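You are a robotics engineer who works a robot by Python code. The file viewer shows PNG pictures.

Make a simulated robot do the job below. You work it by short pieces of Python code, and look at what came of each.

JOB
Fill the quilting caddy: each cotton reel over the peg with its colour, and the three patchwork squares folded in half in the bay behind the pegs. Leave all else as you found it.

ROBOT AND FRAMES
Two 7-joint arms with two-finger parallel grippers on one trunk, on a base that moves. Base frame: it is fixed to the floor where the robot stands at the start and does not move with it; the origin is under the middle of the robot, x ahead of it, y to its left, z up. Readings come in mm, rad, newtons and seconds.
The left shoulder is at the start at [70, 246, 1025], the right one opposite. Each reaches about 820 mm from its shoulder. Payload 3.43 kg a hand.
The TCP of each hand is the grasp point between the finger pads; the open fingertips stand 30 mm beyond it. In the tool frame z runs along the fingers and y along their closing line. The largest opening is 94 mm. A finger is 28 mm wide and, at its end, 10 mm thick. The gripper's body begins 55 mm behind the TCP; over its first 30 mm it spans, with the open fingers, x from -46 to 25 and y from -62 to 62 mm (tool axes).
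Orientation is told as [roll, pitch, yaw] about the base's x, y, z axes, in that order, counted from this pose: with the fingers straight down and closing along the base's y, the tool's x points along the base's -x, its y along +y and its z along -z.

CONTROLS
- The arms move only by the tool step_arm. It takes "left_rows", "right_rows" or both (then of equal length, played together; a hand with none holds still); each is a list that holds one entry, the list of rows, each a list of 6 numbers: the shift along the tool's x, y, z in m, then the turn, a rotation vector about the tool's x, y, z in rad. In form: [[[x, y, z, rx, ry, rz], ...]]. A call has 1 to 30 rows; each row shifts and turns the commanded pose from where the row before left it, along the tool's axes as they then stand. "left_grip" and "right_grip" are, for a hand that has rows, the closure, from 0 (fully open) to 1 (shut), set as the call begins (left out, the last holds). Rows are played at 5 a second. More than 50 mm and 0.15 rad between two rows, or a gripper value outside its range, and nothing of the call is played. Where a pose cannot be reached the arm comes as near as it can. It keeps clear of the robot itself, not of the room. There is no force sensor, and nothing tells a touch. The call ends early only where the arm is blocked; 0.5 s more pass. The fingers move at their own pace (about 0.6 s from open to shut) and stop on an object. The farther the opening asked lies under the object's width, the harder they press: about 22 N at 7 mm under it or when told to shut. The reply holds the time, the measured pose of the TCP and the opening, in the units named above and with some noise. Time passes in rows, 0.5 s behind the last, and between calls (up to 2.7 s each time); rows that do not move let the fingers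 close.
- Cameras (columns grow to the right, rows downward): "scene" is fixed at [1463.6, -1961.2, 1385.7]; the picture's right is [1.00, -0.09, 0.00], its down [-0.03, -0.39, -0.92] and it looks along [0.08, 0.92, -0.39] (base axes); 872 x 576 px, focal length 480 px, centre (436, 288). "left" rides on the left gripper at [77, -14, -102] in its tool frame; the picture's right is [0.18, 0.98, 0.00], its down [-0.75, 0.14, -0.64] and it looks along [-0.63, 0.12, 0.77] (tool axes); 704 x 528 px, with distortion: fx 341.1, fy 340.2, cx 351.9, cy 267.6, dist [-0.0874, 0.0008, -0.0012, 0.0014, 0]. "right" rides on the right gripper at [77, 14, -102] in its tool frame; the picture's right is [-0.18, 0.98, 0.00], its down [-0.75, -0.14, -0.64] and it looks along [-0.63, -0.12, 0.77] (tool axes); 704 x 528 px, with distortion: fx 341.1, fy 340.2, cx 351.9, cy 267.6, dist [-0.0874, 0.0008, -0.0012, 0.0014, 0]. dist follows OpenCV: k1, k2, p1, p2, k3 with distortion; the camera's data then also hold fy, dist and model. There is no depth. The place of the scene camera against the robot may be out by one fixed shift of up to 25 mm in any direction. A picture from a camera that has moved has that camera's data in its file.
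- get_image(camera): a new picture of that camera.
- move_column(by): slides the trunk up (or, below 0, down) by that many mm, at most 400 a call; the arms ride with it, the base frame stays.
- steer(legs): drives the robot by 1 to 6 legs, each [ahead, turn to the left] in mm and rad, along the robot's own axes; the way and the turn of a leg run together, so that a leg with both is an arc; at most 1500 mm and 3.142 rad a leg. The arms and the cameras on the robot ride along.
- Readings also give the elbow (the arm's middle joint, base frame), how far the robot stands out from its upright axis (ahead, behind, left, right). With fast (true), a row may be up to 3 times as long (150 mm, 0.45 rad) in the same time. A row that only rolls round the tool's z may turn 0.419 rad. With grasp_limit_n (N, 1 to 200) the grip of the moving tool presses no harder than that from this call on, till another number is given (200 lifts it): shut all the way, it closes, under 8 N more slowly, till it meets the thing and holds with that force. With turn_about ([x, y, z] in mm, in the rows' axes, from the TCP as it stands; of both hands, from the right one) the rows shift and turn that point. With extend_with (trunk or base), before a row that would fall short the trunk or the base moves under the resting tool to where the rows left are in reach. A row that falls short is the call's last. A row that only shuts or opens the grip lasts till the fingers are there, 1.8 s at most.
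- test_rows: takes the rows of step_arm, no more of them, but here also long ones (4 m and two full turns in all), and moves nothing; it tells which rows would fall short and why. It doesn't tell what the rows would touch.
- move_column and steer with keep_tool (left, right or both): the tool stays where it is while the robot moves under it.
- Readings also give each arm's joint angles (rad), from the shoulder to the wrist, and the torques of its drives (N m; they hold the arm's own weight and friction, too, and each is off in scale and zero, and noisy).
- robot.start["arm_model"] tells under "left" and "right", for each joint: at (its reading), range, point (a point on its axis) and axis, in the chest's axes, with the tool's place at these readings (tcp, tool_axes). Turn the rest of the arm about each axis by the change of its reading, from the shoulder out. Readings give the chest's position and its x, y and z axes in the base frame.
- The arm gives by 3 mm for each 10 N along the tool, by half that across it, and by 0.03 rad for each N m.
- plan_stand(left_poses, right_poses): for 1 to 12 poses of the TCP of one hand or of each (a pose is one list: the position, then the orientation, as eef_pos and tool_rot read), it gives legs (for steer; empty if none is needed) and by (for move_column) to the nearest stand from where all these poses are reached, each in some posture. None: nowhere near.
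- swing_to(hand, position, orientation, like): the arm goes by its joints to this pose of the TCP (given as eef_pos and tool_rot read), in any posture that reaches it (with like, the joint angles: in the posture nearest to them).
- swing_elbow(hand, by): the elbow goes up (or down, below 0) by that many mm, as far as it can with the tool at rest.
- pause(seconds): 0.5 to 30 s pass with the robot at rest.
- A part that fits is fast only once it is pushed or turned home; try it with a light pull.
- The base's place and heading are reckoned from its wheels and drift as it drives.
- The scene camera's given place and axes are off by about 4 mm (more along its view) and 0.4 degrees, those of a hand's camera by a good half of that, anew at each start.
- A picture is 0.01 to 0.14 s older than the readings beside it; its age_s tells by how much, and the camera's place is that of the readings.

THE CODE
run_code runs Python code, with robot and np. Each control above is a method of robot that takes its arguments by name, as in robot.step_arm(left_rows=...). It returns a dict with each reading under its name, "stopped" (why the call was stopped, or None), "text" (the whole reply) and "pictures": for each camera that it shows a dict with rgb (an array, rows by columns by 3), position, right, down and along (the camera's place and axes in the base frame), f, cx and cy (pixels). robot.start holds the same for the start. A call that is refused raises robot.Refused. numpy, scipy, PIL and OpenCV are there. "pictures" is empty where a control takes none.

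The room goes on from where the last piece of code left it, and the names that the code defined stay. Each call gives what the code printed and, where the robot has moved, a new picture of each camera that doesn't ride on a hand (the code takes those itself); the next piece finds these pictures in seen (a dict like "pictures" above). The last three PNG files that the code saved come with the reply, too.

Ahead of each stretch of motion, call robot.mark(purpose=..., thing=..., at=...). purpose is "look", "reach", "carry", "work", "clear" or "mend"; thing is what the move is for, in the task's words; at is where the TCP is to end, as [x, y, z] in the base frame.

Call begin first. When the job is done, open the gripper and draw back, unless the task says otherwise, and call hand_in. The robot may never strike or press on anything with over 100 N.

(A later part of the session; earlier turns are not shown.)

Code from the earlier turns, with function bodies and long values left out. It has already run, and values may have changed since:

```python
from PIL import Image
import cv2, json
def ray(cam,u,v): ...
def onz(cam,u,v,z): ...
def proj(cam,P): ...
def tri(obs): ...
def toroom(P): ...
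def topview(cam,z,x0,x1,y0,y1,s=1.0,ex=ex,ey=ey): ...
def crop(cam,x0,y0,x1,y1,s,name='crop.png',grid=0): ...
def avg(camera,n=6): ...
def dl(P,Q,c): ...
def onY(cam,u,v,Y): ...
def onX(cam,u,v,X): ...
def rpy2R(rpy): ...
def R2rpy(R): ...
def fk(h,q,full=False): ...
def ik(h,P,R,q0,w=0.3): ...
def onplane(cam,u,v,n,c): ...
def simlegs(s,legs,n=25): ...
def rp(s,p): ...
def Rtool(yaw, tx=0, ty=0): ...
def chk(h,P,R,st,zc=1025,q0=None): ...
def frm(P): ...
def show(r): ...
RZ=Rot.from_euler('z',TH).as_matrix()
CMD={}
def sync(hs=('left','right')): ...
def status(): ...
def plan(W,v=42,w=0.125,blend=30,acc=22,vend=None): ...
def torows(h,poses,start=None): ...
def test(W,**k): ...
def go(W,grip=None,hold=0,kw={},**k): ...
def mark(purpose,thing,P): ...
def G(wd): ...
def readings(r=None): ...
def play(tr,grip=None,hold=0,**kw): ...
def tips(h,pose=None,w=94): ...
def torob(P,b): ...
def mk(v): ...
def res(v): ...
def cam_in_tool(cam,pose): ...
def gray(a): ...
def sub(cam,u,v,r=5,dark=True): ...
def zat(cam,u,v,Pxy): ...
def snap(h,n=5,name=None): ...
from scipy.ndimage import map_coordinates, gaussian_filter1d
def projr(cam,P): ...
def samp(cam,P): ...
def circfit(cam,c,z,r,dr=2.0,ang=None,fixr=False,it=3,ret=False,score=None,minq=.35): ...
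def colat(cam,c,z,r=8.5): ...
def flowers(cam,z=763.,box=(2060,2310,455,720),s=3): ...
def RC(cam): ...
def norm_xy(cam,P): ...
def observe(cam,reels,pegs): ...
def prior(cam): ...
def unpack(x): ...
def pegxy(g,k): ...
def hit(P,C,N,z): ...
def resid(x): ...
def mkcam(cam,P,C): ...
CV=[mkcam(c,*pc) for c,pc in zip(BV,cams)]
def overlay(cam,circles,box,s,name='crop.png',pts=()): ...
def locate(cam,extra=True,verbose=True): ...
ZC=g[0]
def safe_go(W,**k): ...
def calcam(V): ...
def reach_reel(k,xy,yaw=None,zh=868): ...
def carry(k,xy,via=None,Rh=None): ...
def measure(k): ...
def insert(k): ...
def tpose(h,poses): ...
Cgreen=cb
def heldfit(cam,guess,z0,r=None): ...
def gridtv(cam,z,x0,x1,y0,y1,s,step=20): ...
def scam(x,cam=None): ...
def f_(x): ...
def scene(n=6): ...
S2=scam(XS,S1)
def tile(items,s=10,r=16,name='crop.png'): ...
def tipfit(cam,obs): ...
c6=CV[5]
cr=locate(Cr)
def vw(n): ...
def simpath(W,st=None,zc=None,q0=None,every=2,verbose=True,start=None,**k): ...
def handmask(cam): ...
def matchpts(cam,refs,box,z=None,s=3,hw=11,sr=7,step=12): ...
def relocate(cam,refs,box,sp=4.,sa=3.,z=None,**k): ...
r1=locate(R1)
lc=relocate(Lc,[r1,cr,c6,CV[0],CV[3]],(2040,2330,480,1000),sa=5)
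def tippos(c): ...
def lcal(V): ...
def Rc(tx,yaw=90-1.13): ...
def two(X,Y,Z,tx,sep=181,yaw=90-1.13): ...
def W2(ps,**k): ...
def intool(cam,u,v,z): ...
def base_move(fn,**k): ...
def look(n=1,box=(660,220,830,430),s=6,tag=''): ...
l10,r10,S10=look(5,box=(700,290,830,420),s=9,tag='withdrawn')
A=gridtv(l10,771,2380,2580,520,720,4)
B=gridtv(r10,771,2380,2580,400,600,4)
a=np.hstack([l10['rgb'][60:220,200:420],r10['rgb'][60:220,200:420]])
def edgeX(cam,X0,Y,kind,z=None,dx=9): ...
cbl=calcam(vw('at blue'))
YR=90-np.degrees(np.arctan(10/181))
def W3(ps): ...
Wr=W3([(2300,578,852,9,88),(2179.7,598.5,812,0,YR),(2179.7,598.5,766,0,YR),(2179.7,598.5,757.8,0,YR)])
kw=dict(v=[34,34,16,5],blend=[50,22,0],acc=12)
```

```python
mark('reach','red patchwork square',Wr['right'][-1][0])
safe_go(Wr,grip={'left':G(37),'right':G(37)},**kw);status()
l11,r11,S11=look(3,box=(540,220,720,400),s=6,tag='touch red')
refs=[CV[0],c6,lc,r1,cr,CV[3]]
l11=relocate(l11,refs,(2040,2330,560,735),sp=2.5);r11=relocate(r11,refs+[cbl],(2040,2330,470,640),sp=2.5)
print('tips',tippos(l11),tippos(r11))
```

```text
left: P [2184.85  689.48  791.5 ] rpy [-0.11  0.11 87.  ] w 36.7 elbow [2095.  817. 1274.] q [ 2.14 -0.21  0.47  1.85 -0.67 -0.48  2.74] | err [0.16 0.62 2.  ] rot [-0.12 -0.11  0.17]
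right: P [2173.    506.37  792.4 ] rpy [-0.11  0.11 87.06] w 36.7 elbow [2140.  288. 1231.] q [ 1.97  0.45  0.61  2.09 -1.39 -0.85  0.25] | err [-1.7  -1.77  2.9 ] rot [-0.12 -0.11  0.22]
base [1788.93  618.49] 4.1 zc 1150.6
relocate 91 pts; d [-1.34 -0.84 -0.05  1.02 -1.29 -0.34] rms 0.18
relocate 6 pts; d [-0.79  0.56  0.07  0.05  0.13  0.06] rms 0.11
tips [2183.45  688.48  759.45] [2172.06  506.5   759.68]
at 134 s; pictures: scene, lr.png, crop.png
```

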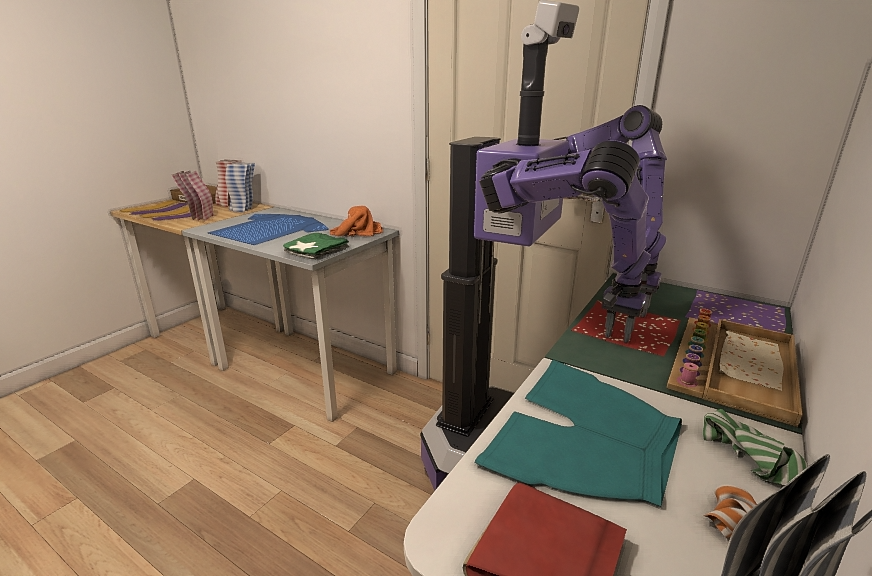

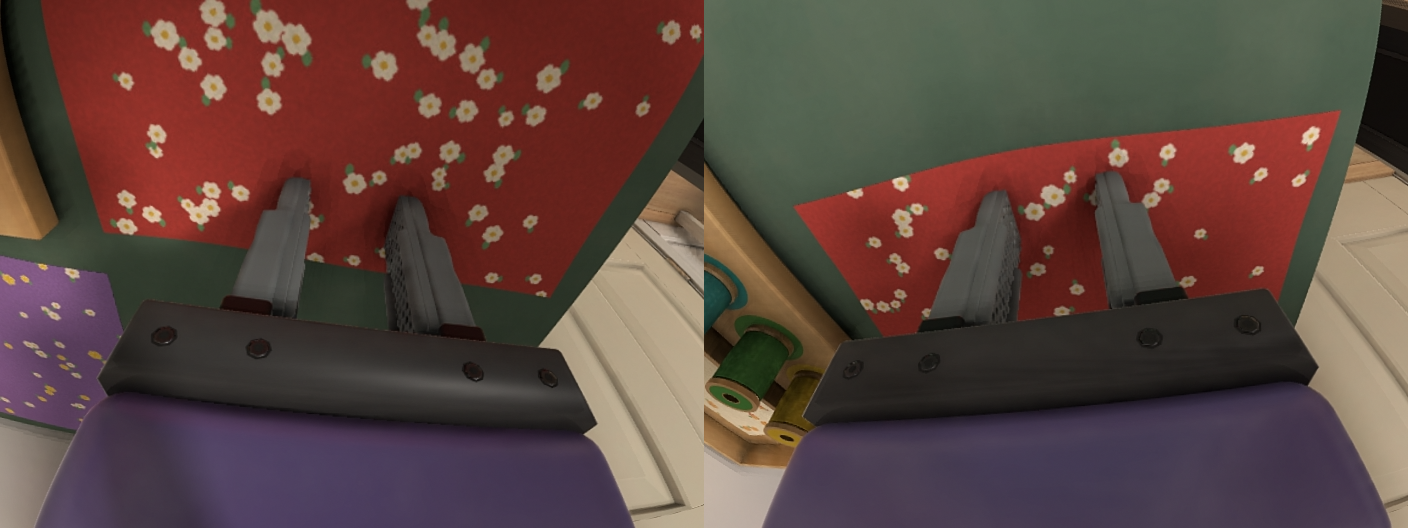

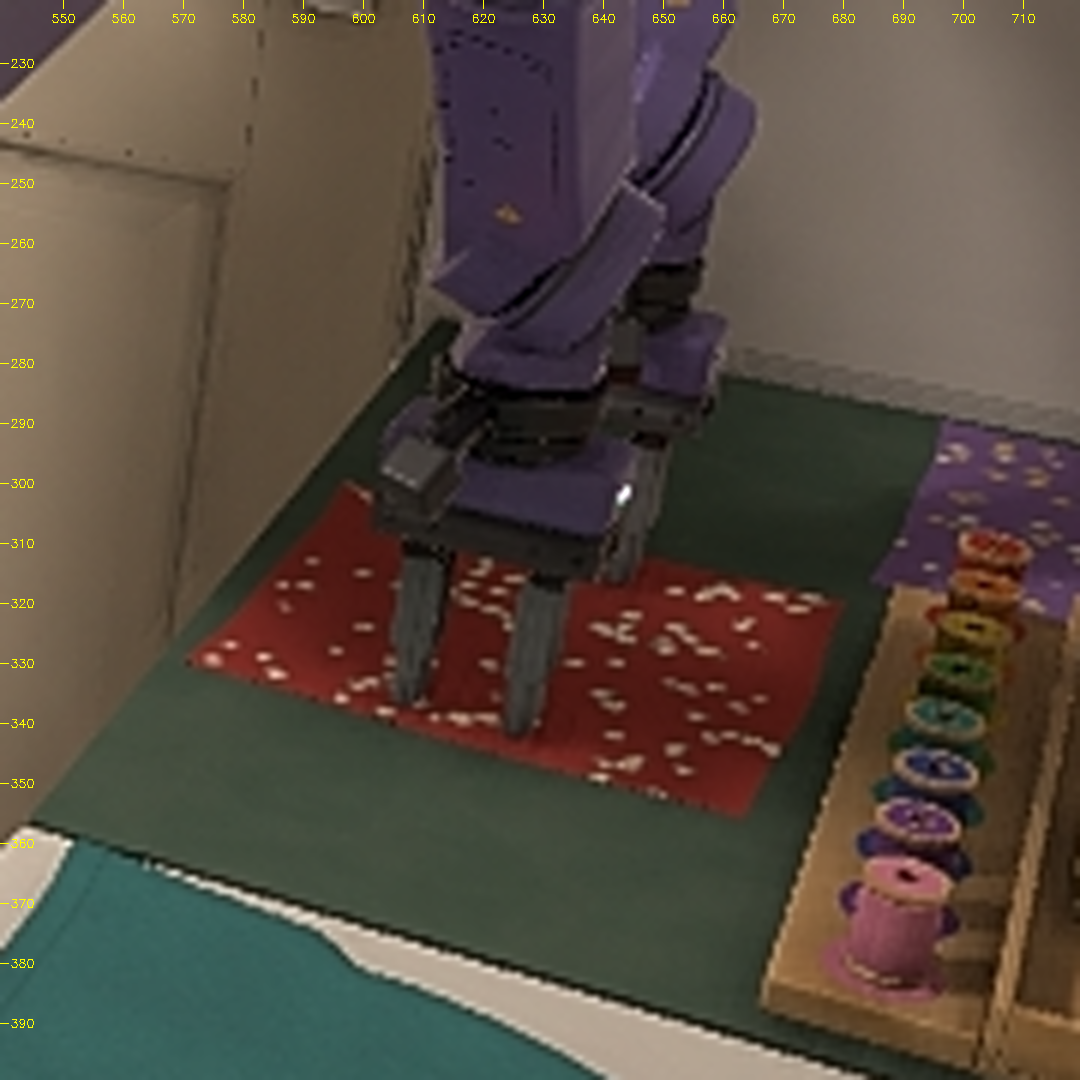

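```python
mark('work','red patchwork square (pinch the middle line)',CMD['right'][0])
play({'left':[CMD['left']],'right':[CMD['right']]},grip={'left':1.0,'right':1.0});status()
l12,r12,S12=look(3,box=(540,220,720,400),s=6,tag='pinch red')
a=np.hstack([l12['rgb'][100:300,270:450],r12['rgb'][100:300,260:440]]);Image.fromarray(cv2.resize(np.clip(a*1.5,0,255).astype(np.uint8),None,fx=4.5,fy=4.5,interpolation=cv2.INTER_CUBIC)).save('c2.png')
l12=mkcam(l12,RZ.T@l11['position'],RC(l11));r12=mkcam(r12,RZ.T@r11['position'],RC(r11))
print('left far/near',edgeX(l12,2288,705,'red',dx=13),edgeX(l12,2082,705,'red',dx=13),'right',edgeX(r12,2278,495,'red',dx=13),edgeX(r12,2070,500,'red',dx=13))
```

```text
left: P [2184.85  688.98  791.5 ] rpy [-0.06  0.11 86.78] w 1.9 elbow [2095.  817. 1274.] q [ 2.14 -0.21  0.47  1.84 -0.66 -0.48  2.74] | err [0.16 0.12 2.  ] rot [-0.12 -0.05 -0.06]
right: P [2175.1   508.58  790.7 ] rpy [-0.06  0.06 87.12] w 1.3 elbow [2140.  288. 1231.] q [ 1.97  0.45  0.61  2.09 -1.39 -0.85  0.25] | err [0.39 0.44 1.2 ] rot [-0.06 -0.05  0.28]
base [1788.93  618.49] 4.1 zc 1150.4
left far/near 2287.5 2079.3 right 2290.6 2058.2
at 140 s; pictures: scene, lr.png, crop.png, c2.png
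```

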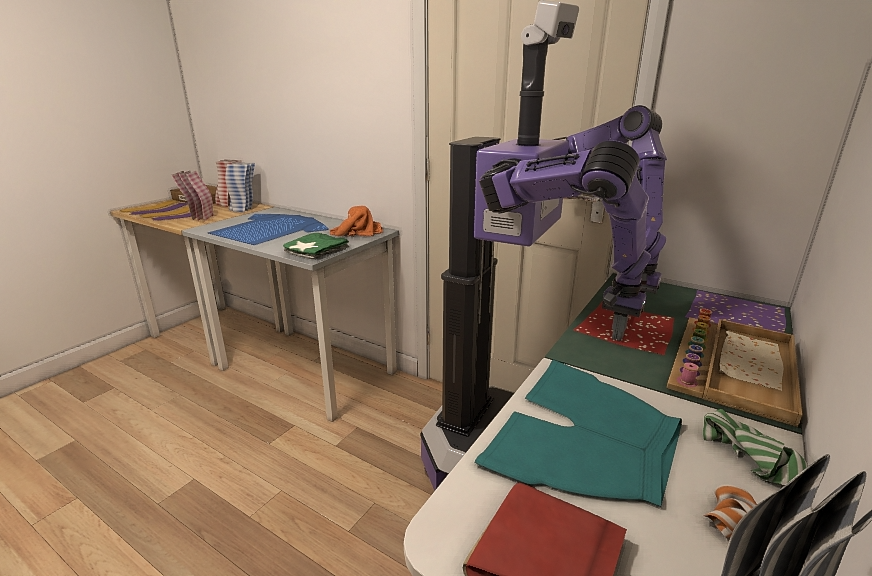

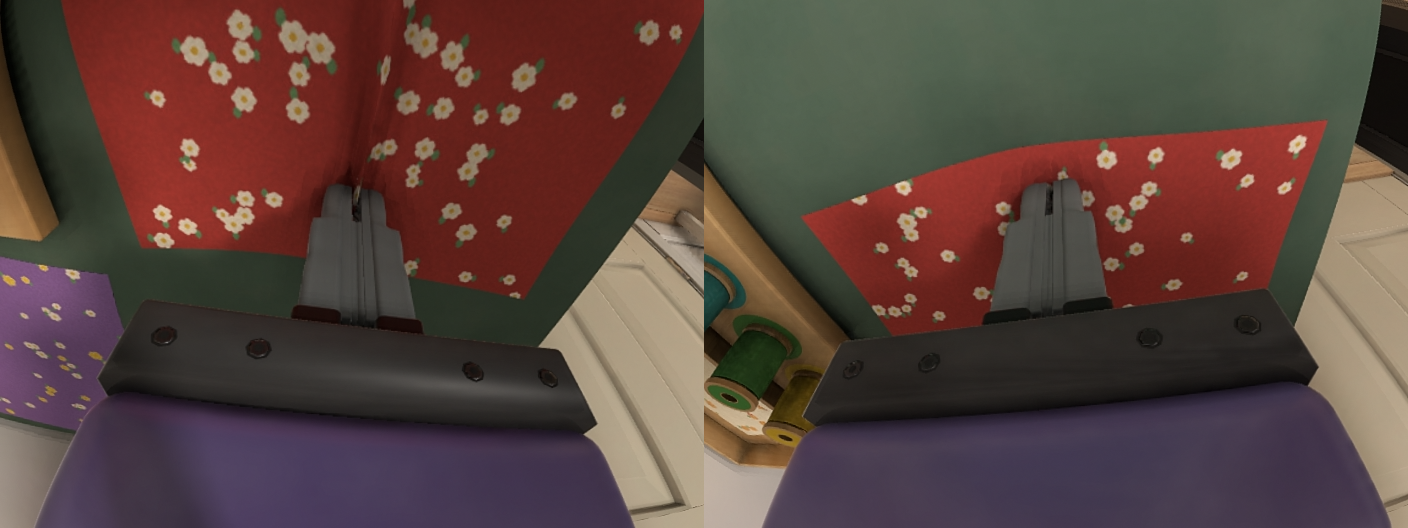

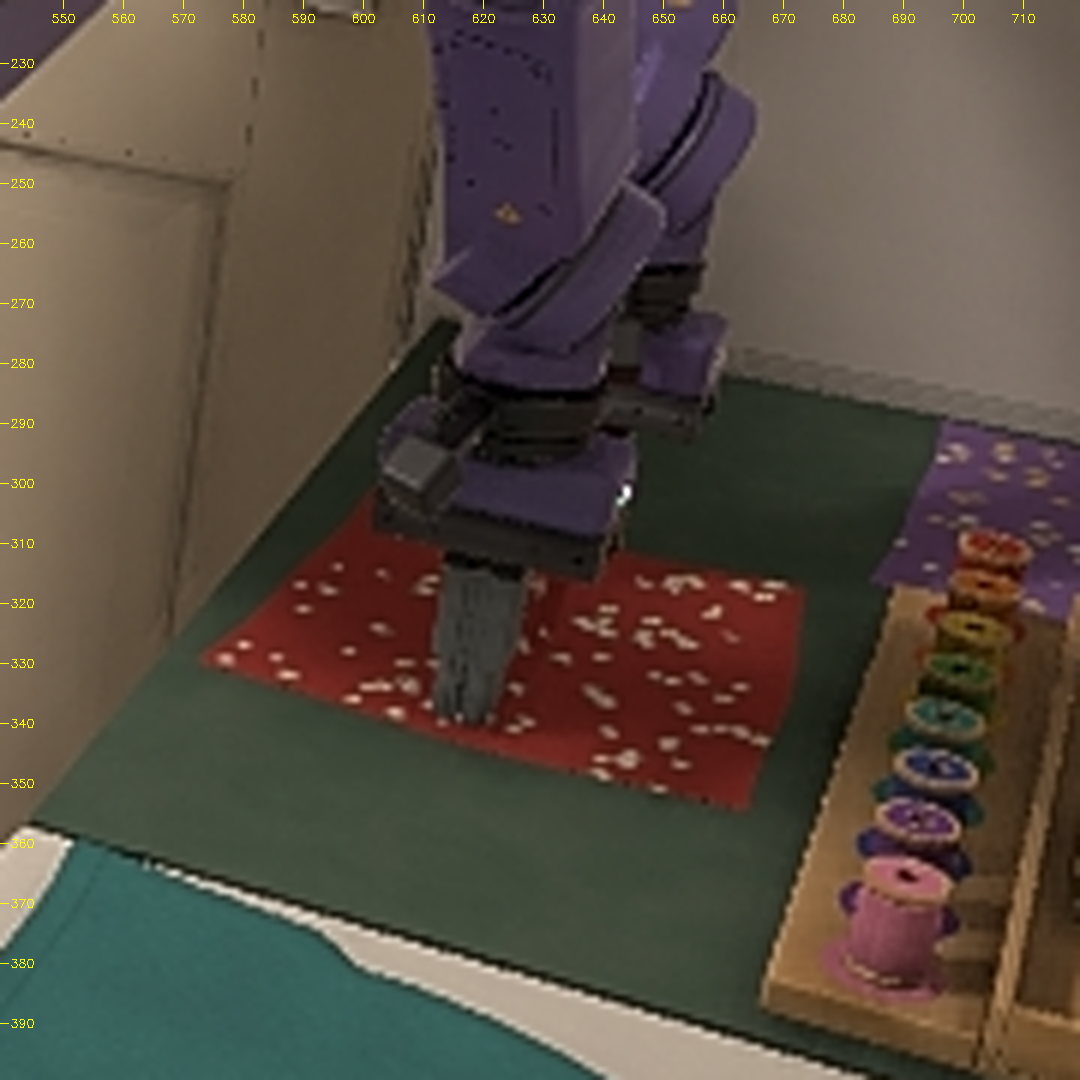

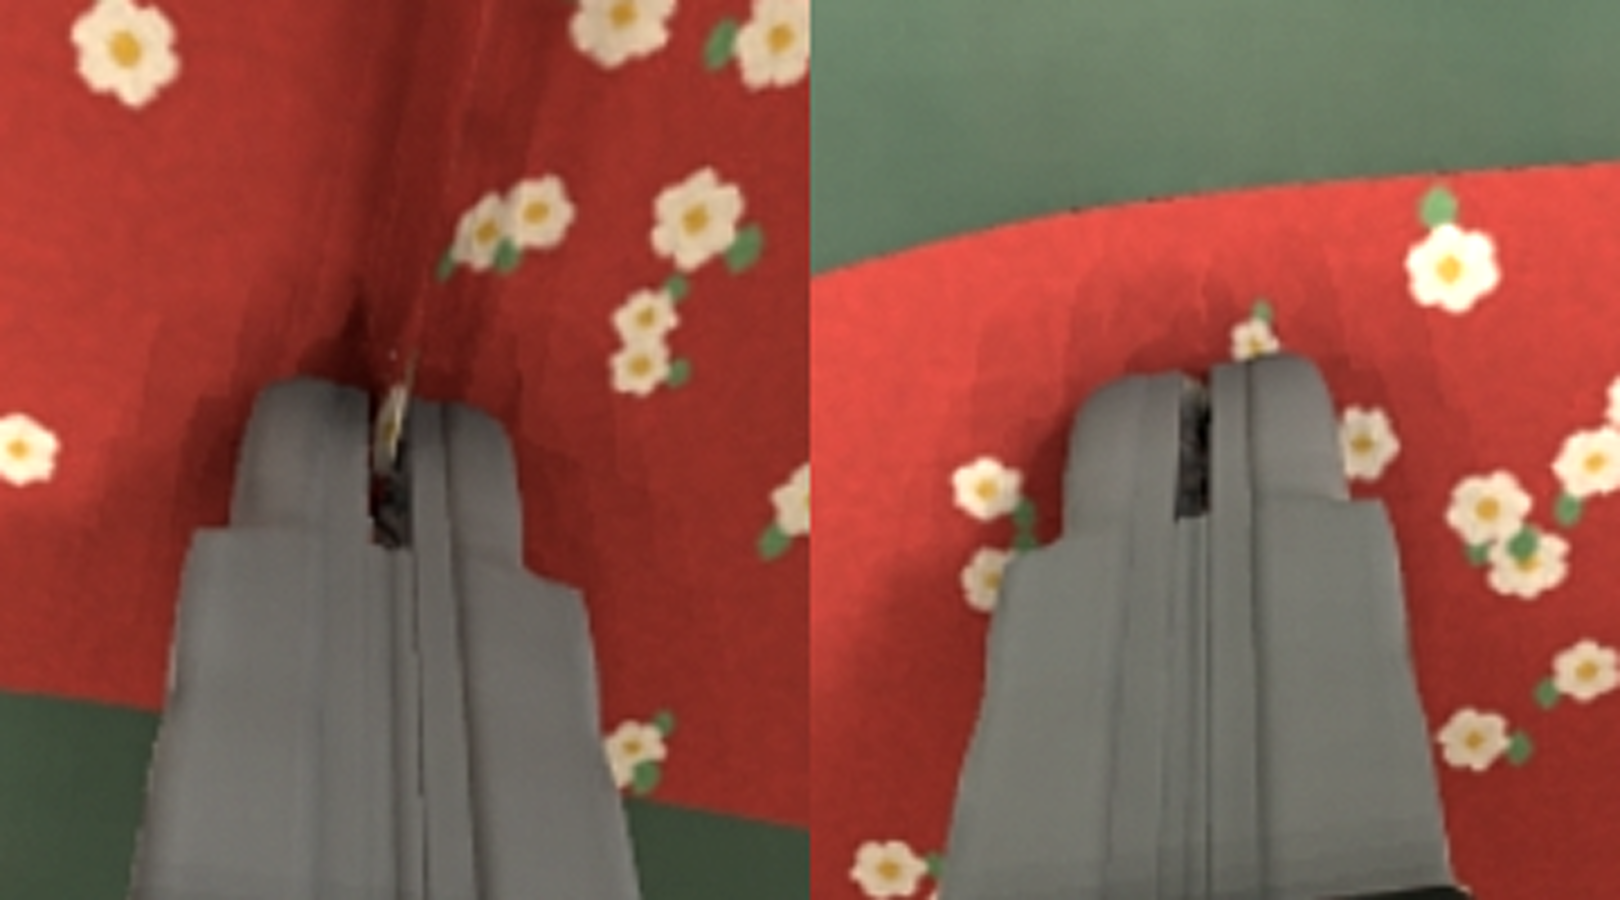

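```python
P,R=CMD['right']
mark('work','red patchwork square (light pull to try the pinch)',P+[0,0,14])
go({'right':[(P+[0,0,14],R)]},v=7);status()
l13,r13,S13=look(3,box=(560,280,700,370),s=8,tag='try red')
a=np.hstack([r11['rgb'][100:300,260:440],r12['rgb'][100:300,260:440],r13['rgb'][100:300,260:440]]);Image.fromarray(cv2.resize(np.clip(a*1.5,0,255).astype(np.uint8),None,fx=3.4,fy=3.4,interpolation=cv2.INTER_CUBIC)).save('c2.png')
```

```text
left: P [2184.93  689.04  791.5 ] rpy [-0.06  0.06 86.78] w 1.9 elbow [2095.  817. 1274.] q [ 2.14 -0.21  0.47  1.84 -0.66 -0.48  2.73] | err [0.24 0.18 2.  ] rot [-0.06 -0.05 -0.06]
right: P [2174.88  508.04  805.  ] rpy [-0.23  0.11 87.  ] w 0.7 elbow [2133.  285. 1242.] q [ 2.01  0.46  0.61  2.11 -1.35 -0.87  0.23] | err [ 0.17 -0.1   1.5 ] rot [-0.13 -0.22  0.17]
base [1788.93  618.49] 4.1 zc 1150.4
at 141 s; pictures: scene, lr.png, crop.png, c2.png
```

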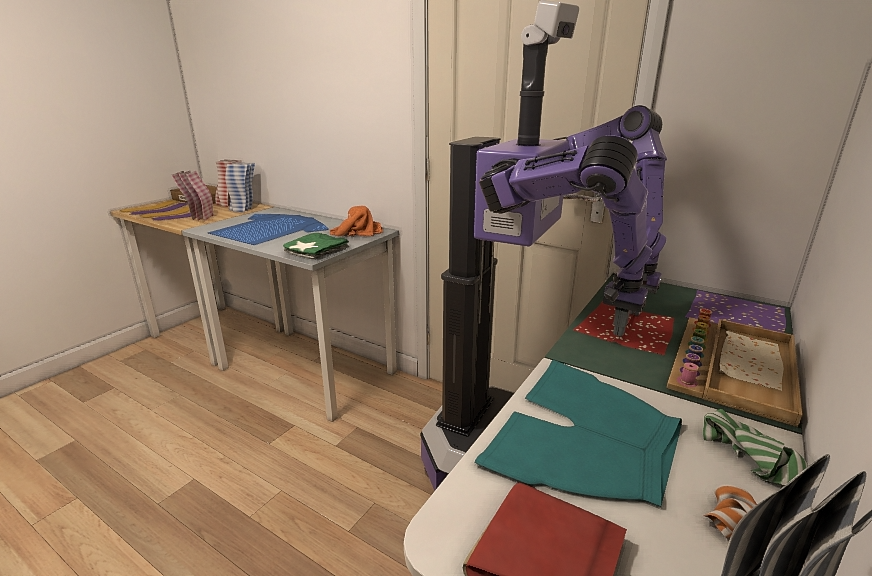

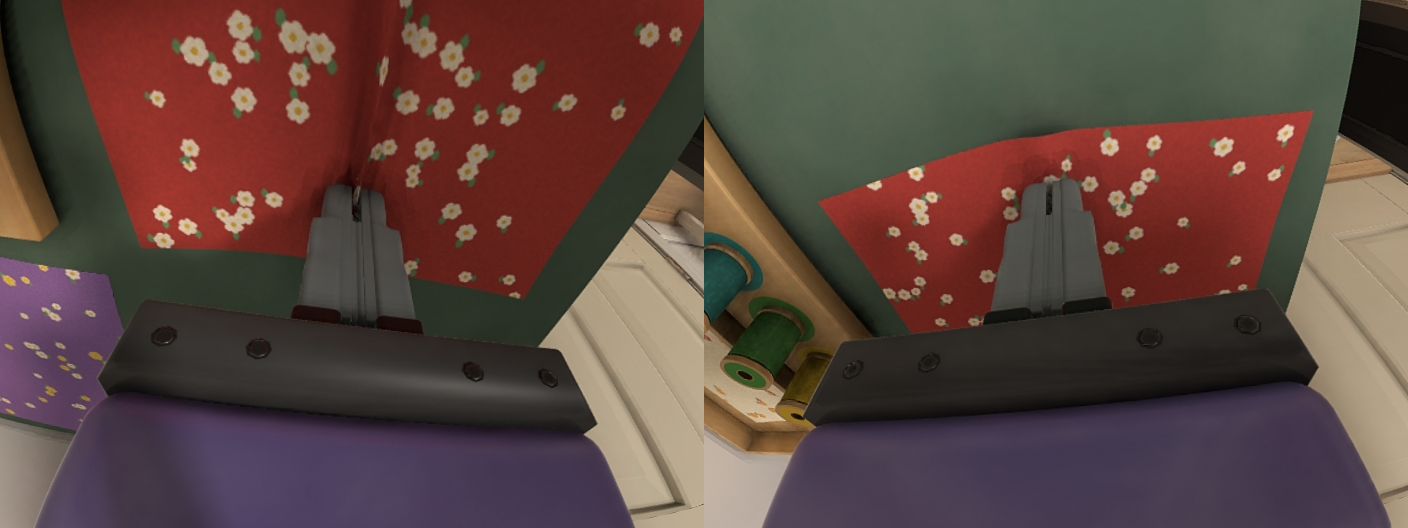

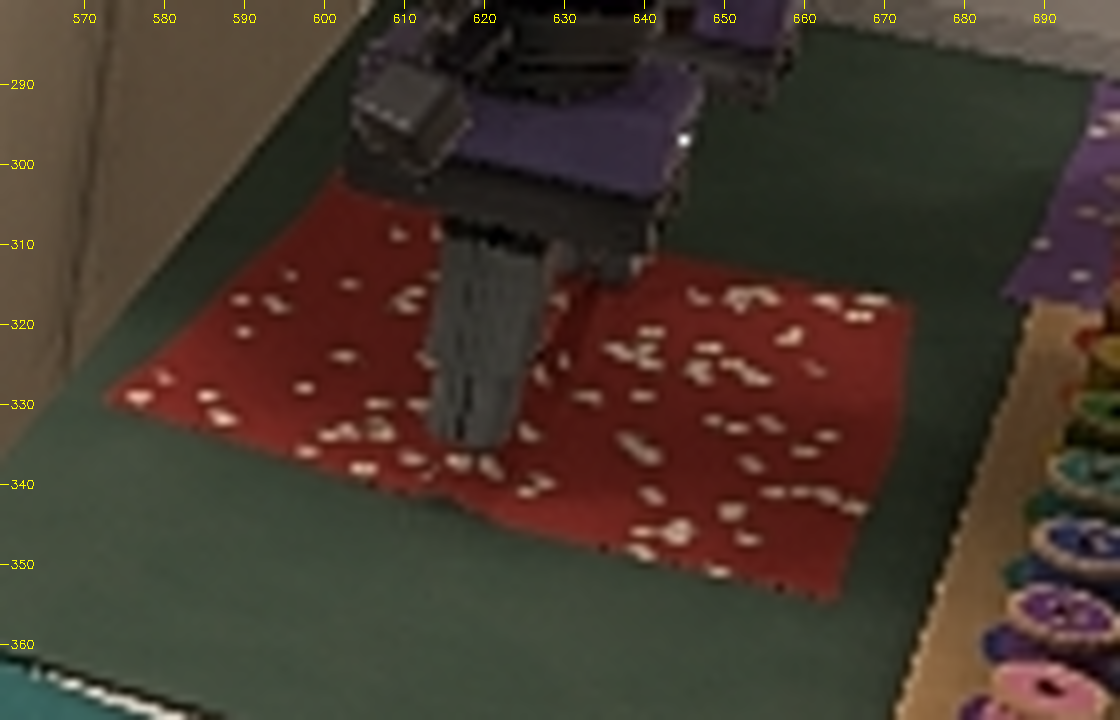

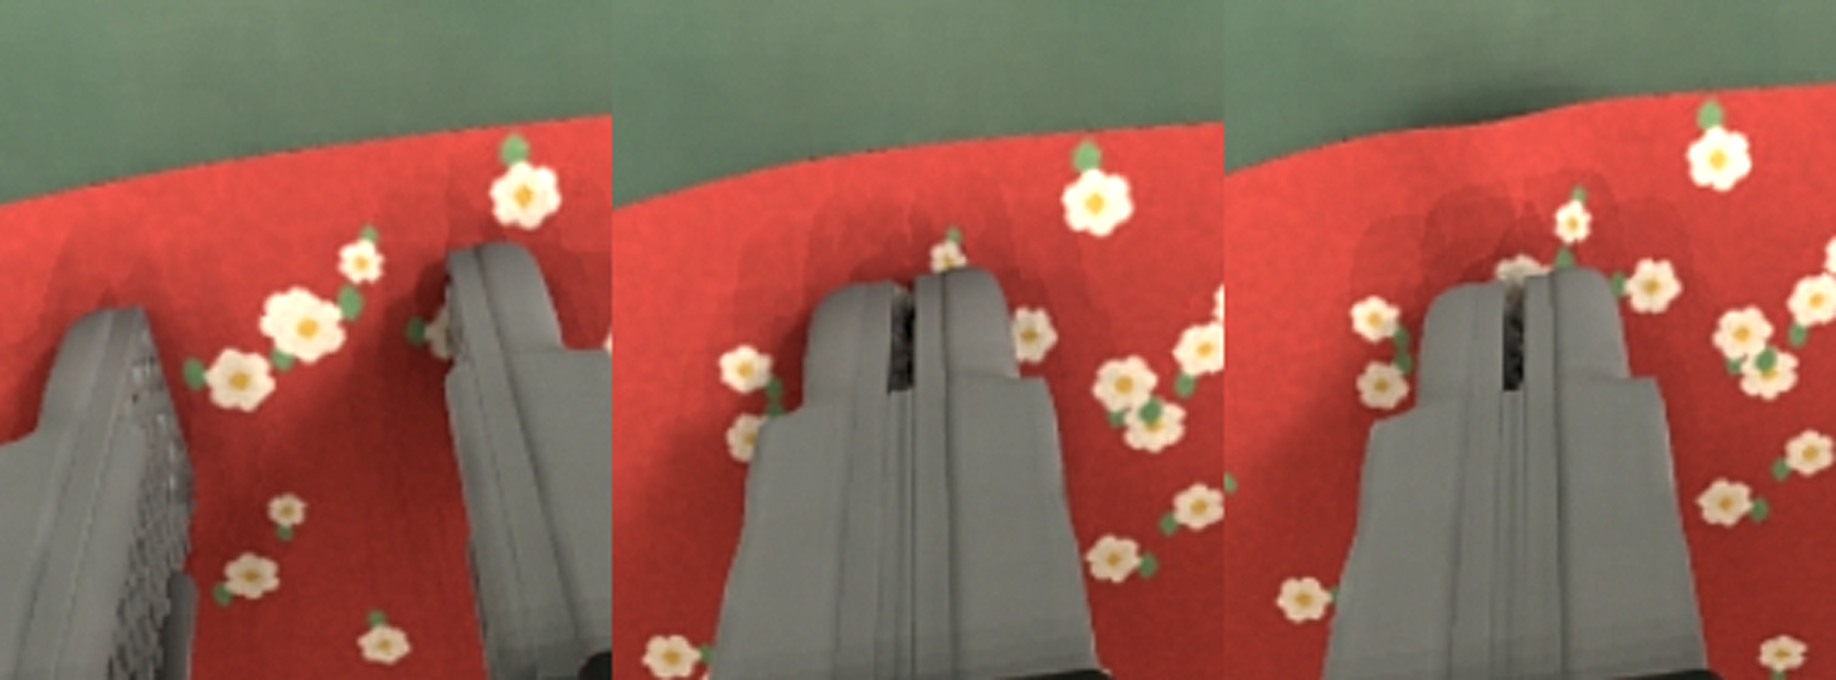

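```python
P,R=CMD['right'];Pn=np.array([2175.3,508.3,787.2])
mark('mend','red patchwork square (pinch again)',Pn)
play({'right':[(P,R),(P+[0,0,-1],R),(np.r_[Pn[:2],797],R),(np.r_[Pn[:2],791],R),(np.r_[Pn[:2],788.3],R),(Pn,R)]},grip={'right':G(39)});status()
r14=calcam(snap('right',3));print(tippos(r14))
play({'right':[CMD['right']]},grip={'right':1.0});status()
l15,r15,S15=look(3,box=(560,280,700,370),s=8,tag='pinch red 2')
a=np.hstack([r14['rgb'][100:300,260:440],r15['rgb'][100:300,260:440]]);Image.fromarray(cv2.resize(np.clip(a*1.5,0,255).astype(np.uint8),None,fx=4.5,fy=4.5,interpolation=cv2.INTER_CUBIC)).save('c2.png')
l15=mkcam(l15,RZ.T@l11['position'],RC(l11))
print('left far/near',edgeX(l15,2288,705,'red',dx=13),edgeX(l15,2082,705,'red',dx=13),'right',edgeX(r15,2278,495,'red',dx=13),edgeX(r15,2070,500,'red',dx=13),tippos(r15))
```

```text
left: P [2184.85  688.98  791.5 ] rpy [-0.06  0.06 86.78] w 1.9 elbow [2095.  817. 1274.] q [ 2.14 -0.21  0.47  1.85 -0.66 -0.48  2.73] | err [0.16 0.12 2.  ] rot [-0.06 -0.05 -0.06]
right: P [2174.33  508.76  790.7 ] rpy [-0.11  0.06 87.06] w 38.8 elbow [2138.  286. 1231.] q [ 1.97  0.46  0.61  2.09 -1.39 -0.86  0.25] | err [-0.97  0.46  3.5 ] rot [-0.06 -0.11  0.22]
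base [1788.93  618.49] 4.1 zc 1149.2
[2173.26  507.64  759.6 ]
left: P [2184.85  688.98  791.5 ] rpy [-0.06  0.06 86.78] w 1.9 elbow [2095.  817. 1274.] q [ 2.14 -0.21  0.47  1.85 -0.66 -0.48  2.73] | err [0.16 0.12 2.  ] rot [-0.06 -0.05 -0.06]
right: P [2175.74  508.56  791.4 ] rpy [-0.17 -0.06 87.06] w 2.6 elbow [2139.  286. 1230.] q [ 1.96  0.46  0.61  2.09 -1.39 -0.86  0.24] | err [0.44 0.26 4.2 ] rot [ 0.05 -0.17  0.22]
base [1788.93  618.49] 4.1 zc 1149.1
left far/near 2289.0 2078.6 right 2282.4 2072.6 [2175.14  508.09  759.73]
at 147 s; pictures: scene, lr.png, crop.png, c2.png
```

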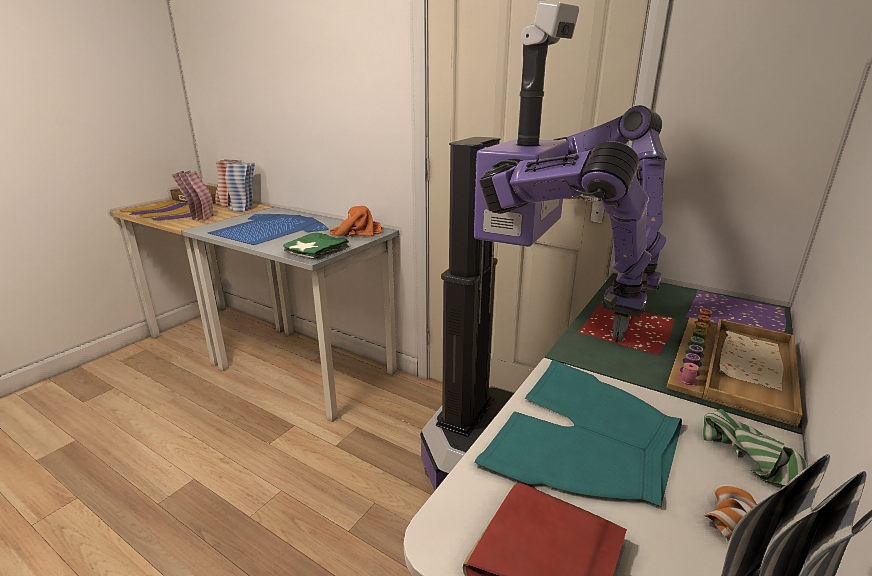

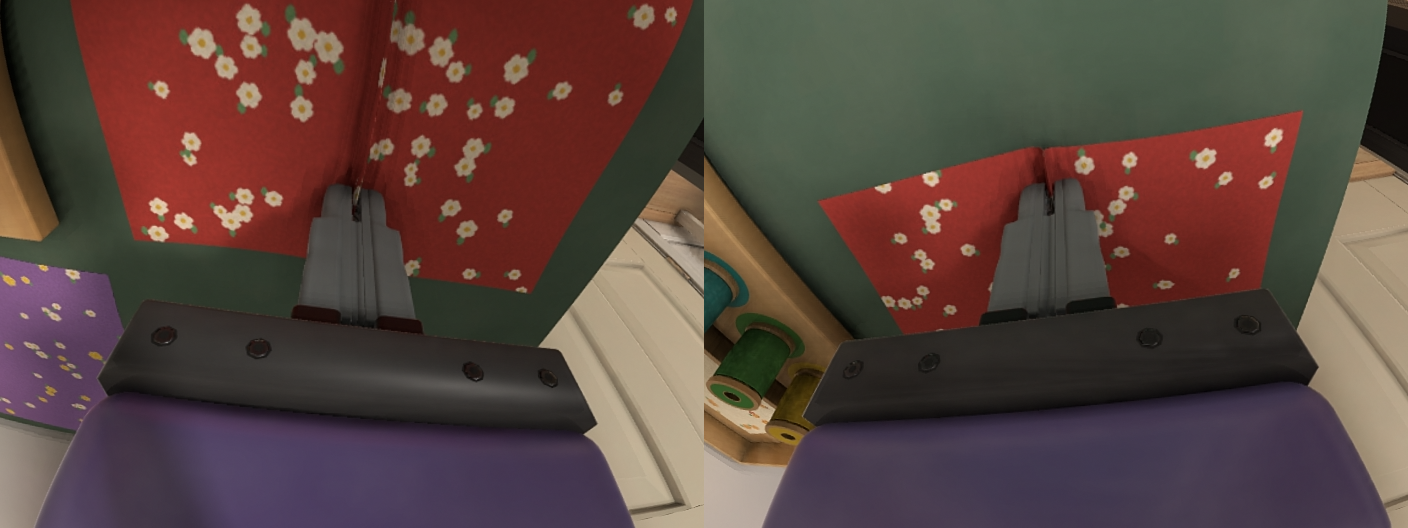

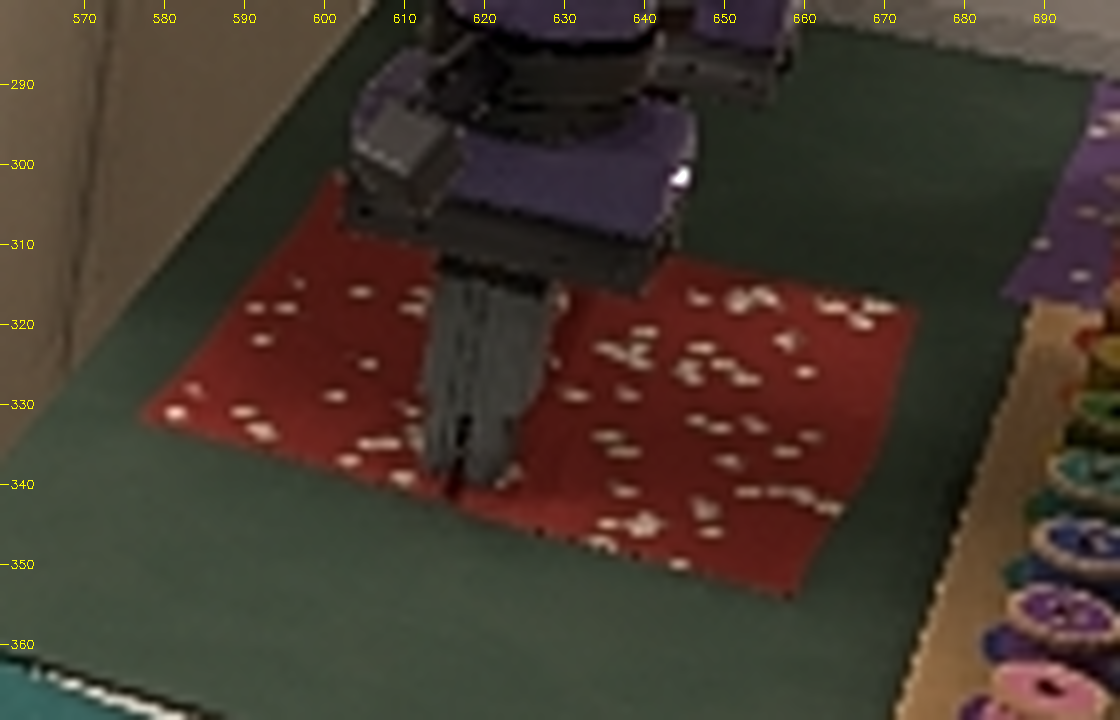

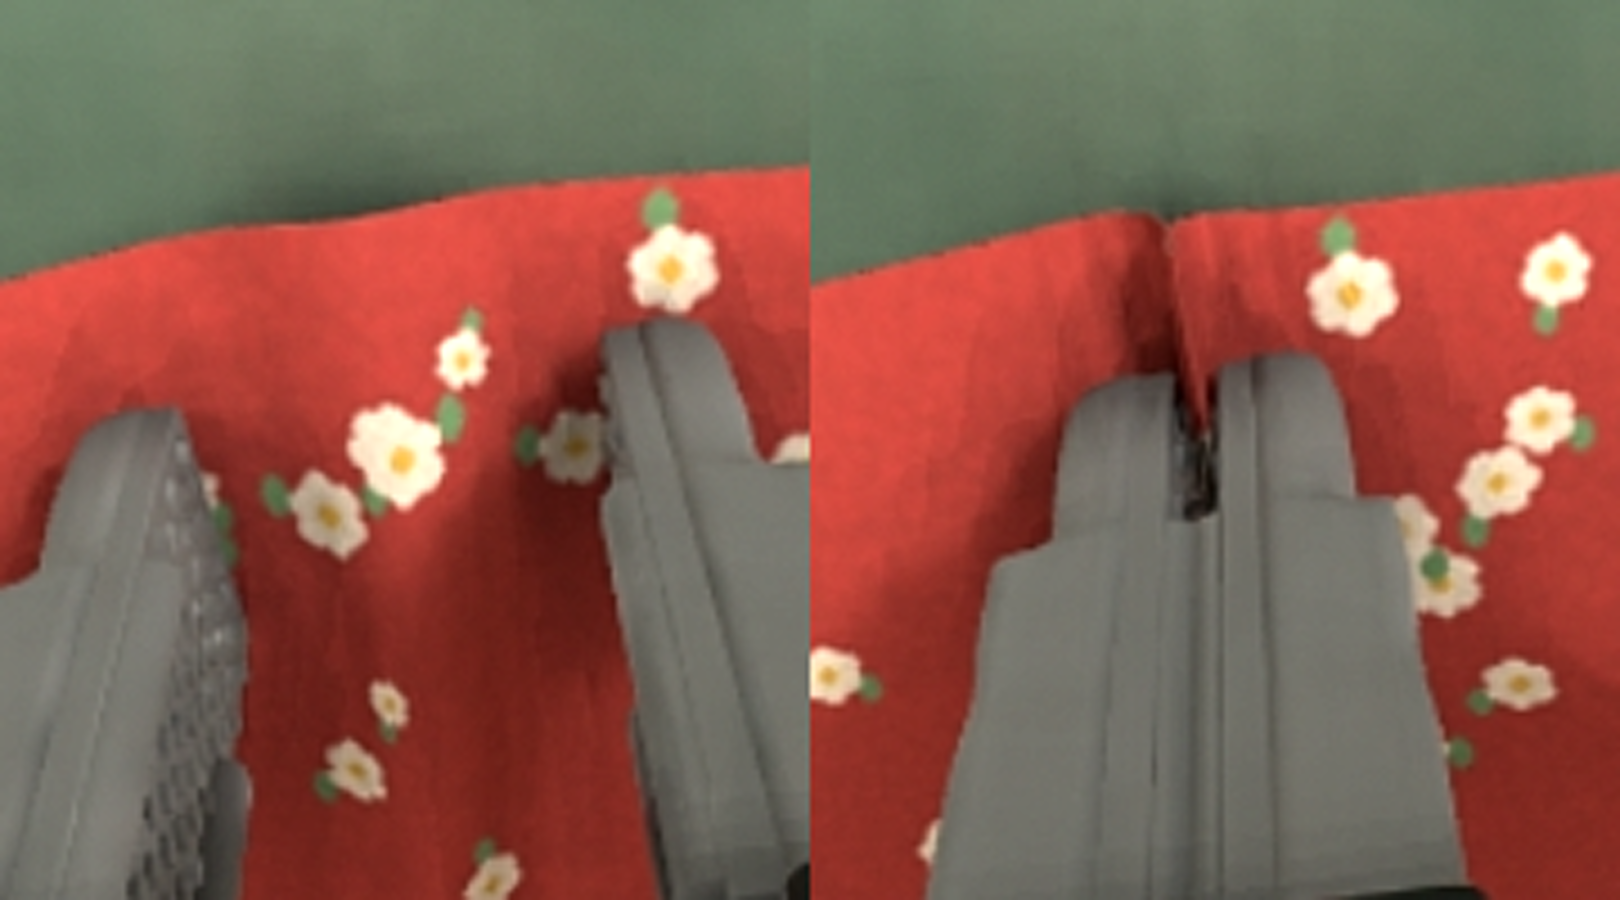

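```python
CMD['right']=(CMD['right'][0]+[-.5,0,1.7],CMD['right'][1]);CMD['left']=(CMD['left'][0]+[.3,0,-.9],CMD['left'][1])
Wl=W3([(2179.7,598.5,763,0,YR),(2181,598,885,0,YR),(2262,584,948,6,88)])
kw=dict(v=[3,24,30],blend=[0,40],acc=9)
qq=simpath(Wl,every=3,**kw)
mark('work','red patchwork square (lift to fold it in half)',Wl['right'][-1][0])
safe_go(Wl,**kw);status()
l16,r16,S16=look(1,box=(600,220,740,370),s=7,tag='hang red')
```

```text
left [2185.  689.  791.] [ 2.14 -0.2   0.47  1.86 -0.66 -0.48  2.73] 0.0 [2096.  816. 1279.]
left [2185.  689.  816.] [ 2.21 -0.16  0.51  1.9  -0.64 -0.53  2.73] 0.0 [2088.  826. 1297.]
left [2186.  688.  884.] [ 2.36 -0.04  0.6   1.97 -0.53 -0.69  2.72] 0.0 [2062.  855. 1338.]
left [2218.  682.  944.] [ 2.45  0.02  0.65  1.9  -0.44 -0.86  2.71] 0.0 [2045.  872. 1357.]
left [2258.  675.  976.] [ 2.45  0.02  0.67  1.77 -0.4  -0.96  2.7 ] 0.0 [2044.  871. 1357.]
left [2262.  675.  980.] [ 2.45  0.02  0.67  1.75 -0.4  -0.97  2.69] 0.0 [2044.  870. 1357.]
left 14 rows; elbow Y range 816.0 872.0 max err 0 end q [ 2.45  0.02  0.67  1.75 -0.4  -0.97  2.69]
right [2175.  508.  792.] [ 1.97  0.45  0.62  2.09 -1.38 -0.86  0.26] 0.0 [2140.  285. 1230.]
right [2175.  508.  816.] [ 2.03  0.48  0.63  2.13 -1.31 -0.9   0.23] 0.0 [2132.  277. 1245.]
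right [2176.  508.  884.] [ 2.21  0.57  0.69  2.21 -1.1  -1.03  0.16] 0.0 [2104.  254. 1282.]
right [2210.  502.  944.] [ 2.33  0.63  0.74  2.16 -0.92 -1.17  0.06] 0.0 [2081.  238. 1302.]
right [2251.  494.  976.] [ 2.35  0.65  0.76  2.06 -0.87 -1.25 -0.03] 0.0 [2075.  234. 1306.]
right [2256.  494.  980.] [ 2.36  0.65  0.77  2.04 -0.86 -1.25 -0.04] 0.0 [2075.  234. 1306.]
right 14 rows; elbow Y range 234.0 285.0 max err 0 end q [ 2.36  0.65  0.77  2.04 -0.86 -1.25 -0.04]
left: P [2262.67  674.11  981.1 ] rpy [-5.84 -0.06 88.04] w 2.0 elbow [2042.  861. 1363.] q [ 2.48 -0.03  0.64  1.74 -0.32 -0.94  2.63] | err [ 0.82 -0.45  1.57] rot [0.06 0.15 0.04]
right: P [2255.32  493.02  979.2 ] rpy [-5.73  0.17 88.27] w 1.9 elbow [2075.  236. 1307.] q [ 2.36  0.64  0.75  2.04 -0.86 -1.24 -0.06] | err [-0.21 -0.65 -0.33] rot [-0.16  0.28  0.26]
base [1788.93  618.49] 4.1 zc 1149.7
at 151 s; pictures: scene, lr.png, crop.png
```

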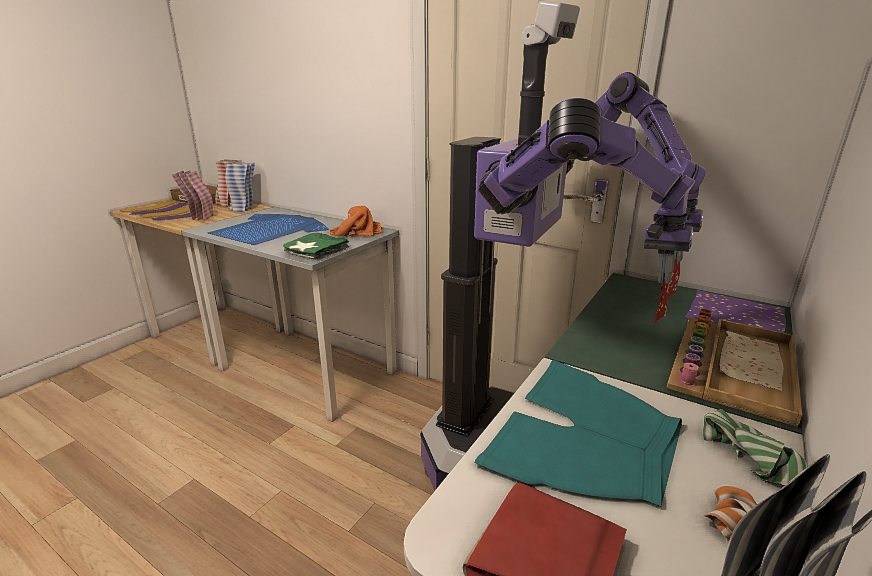

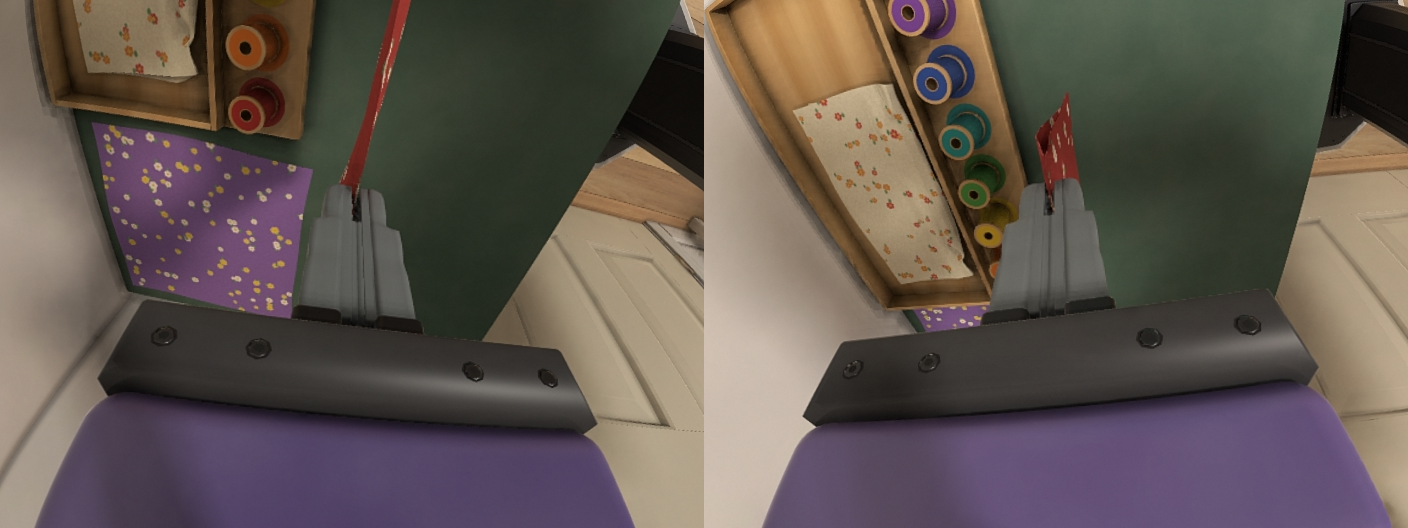

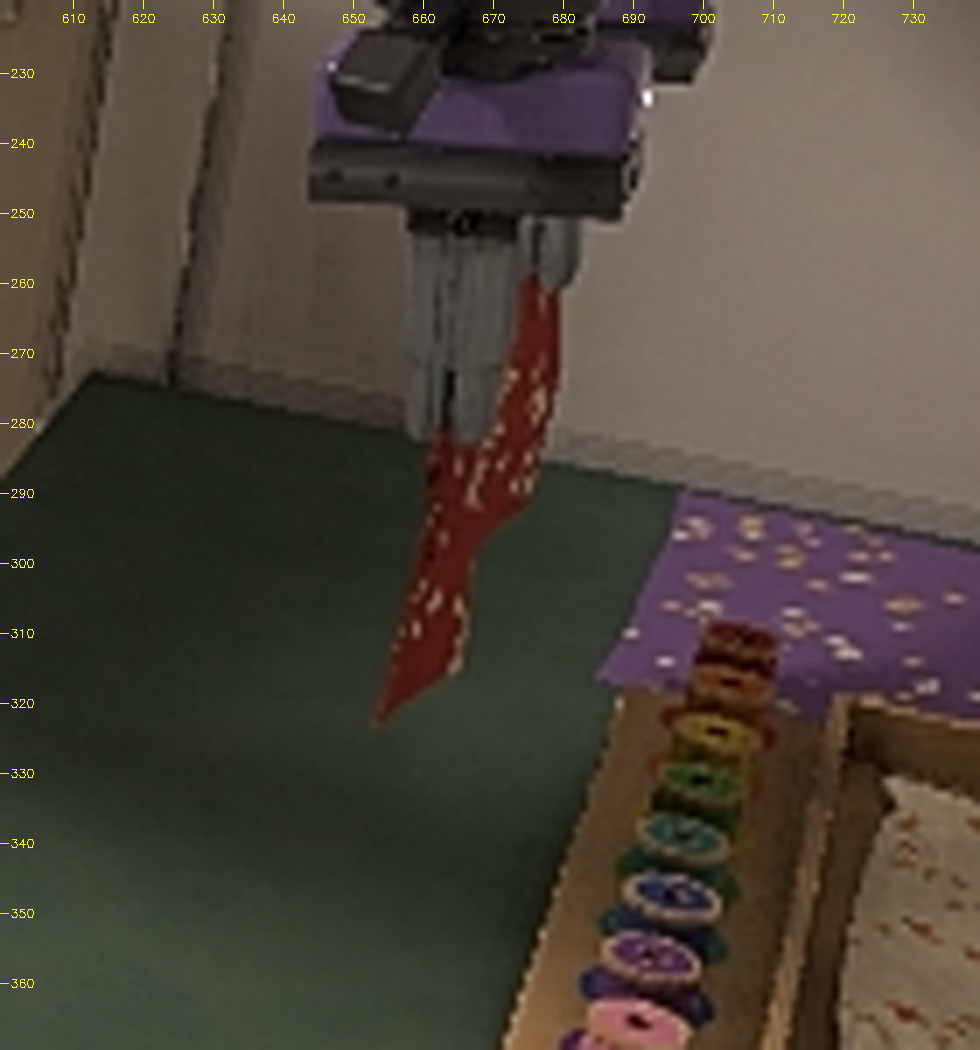

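```python
P,e=tri([(r16,363,93),(S16,653,323.5)]);print(toroom(P),e,tippos(r16))
Wb=W2([(2405,562,950,22),(2534,555,897,38)])
kw=dict(v=[32,24],blend=60,acc=6)
simpath(Wb,every=4,**kw)
mark('carry','red patchwork square',two(2435,555,787,30)[1][0])
safe_go(Wb,**kw);status()
l17,r17,S17=look(1,box=(700,290,830,420),s=9,tag='red over bay')
```

```text
[2255.16  467.66  843.12] [array([ 0.88, -0.34]), array([0.23, 0.04])] [2258.14  492.18  947.23]
left [2270.  673.  980.] [ 2.47 -0.03  0.63  1.73 -0.33 -0.92  2.63] 0.0 [2041.  856. 1361.]
left [2352.  660.  979.] [ 2.35 -0.14  0.57  1.48 -0.42 -0.85  2.61] 0.0 [2064.  830. 1333.]
left [2442.  650.  957.] [ 2.15 -0.25  0.46  1.15 -0.54 -0.72  2.59] 0.0 [2093.  801. 1278.]
left [2505.  647.  928.] [ 1.89 -0.33  0.36  0.81 -0.62 -0.66  2.56] 0.0 [2113.  785. 1209.]
left [2516.  646.  922.] [ 1.83 -0.34  0.35  0.71 -0.63 -0.66  2.55] 0.0 [2116.  782. 1191.]
left 15 rows; elbow Y range 782.0 856.0 max err 0 end q [ 1.83 -0.34  0.35  0.71 -0.63 -0.66  2.55]
right [2264.  492.  980.] [ 2.36  0.63  0.75  2.03 -0.87 -1.23 -0.05] 0.0 [2075.  237. 1308.]
right [2348.  479.  979.] [ 2.27  0.6   0.75  1.83 -1.06 -1.14 -0.14] 0.0 [2092.  246. 1294.]
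right [2438.  469.  957.] [ 2.11  0.52  0.75  1.58 -1.3  -0.95 -0.19] 0.0 [2120.  269. 1266.]
right [2501.  466.  928.] [ 1.96  0.43  0.74  1.35 -1.5  -0.77 -0.19] 0.0 [2143.  295. 1232.]
right [2513.  465.  922.] [ 1.93  0.41  0.74  1.3  -1.53 -0.74 -0.19] 0.0 [2147.  301. 1224.]
right 15 rows; elbow Y range 237.0 301.0 max err 0 end q [ 1.93  0.41  0.74  1.3  -1.53 -0.74 -0.19]
left: P [2516.29  646.13  921.9 ] rpy [-37.87   0.34  88.61] w 2.0 elbow [2119.  786. 1188.] q [ 1.81 -0.33  0.37  0.69 -0.65 -0.67  2.55] | err [ 0.01  0.26 -0.08] rot [-0.34  0.14 -0.26]
right: P [2512.59  464.67  922.  ] rpy [-38.04   0.23  88.78] w 2.1 elbow [2145.  304. 1223.] q [ 1.92  0.41  0.75  1.29 -1.53 -0.75 -0.2 ] | err [-0.11 -0.23  0.02] rot [-0.23 -0.04 -0.09]
base [1788.93  618.49] 4.1 zc 1151.6
at 155 s; pictures: scene, lr.png, crop.png
```

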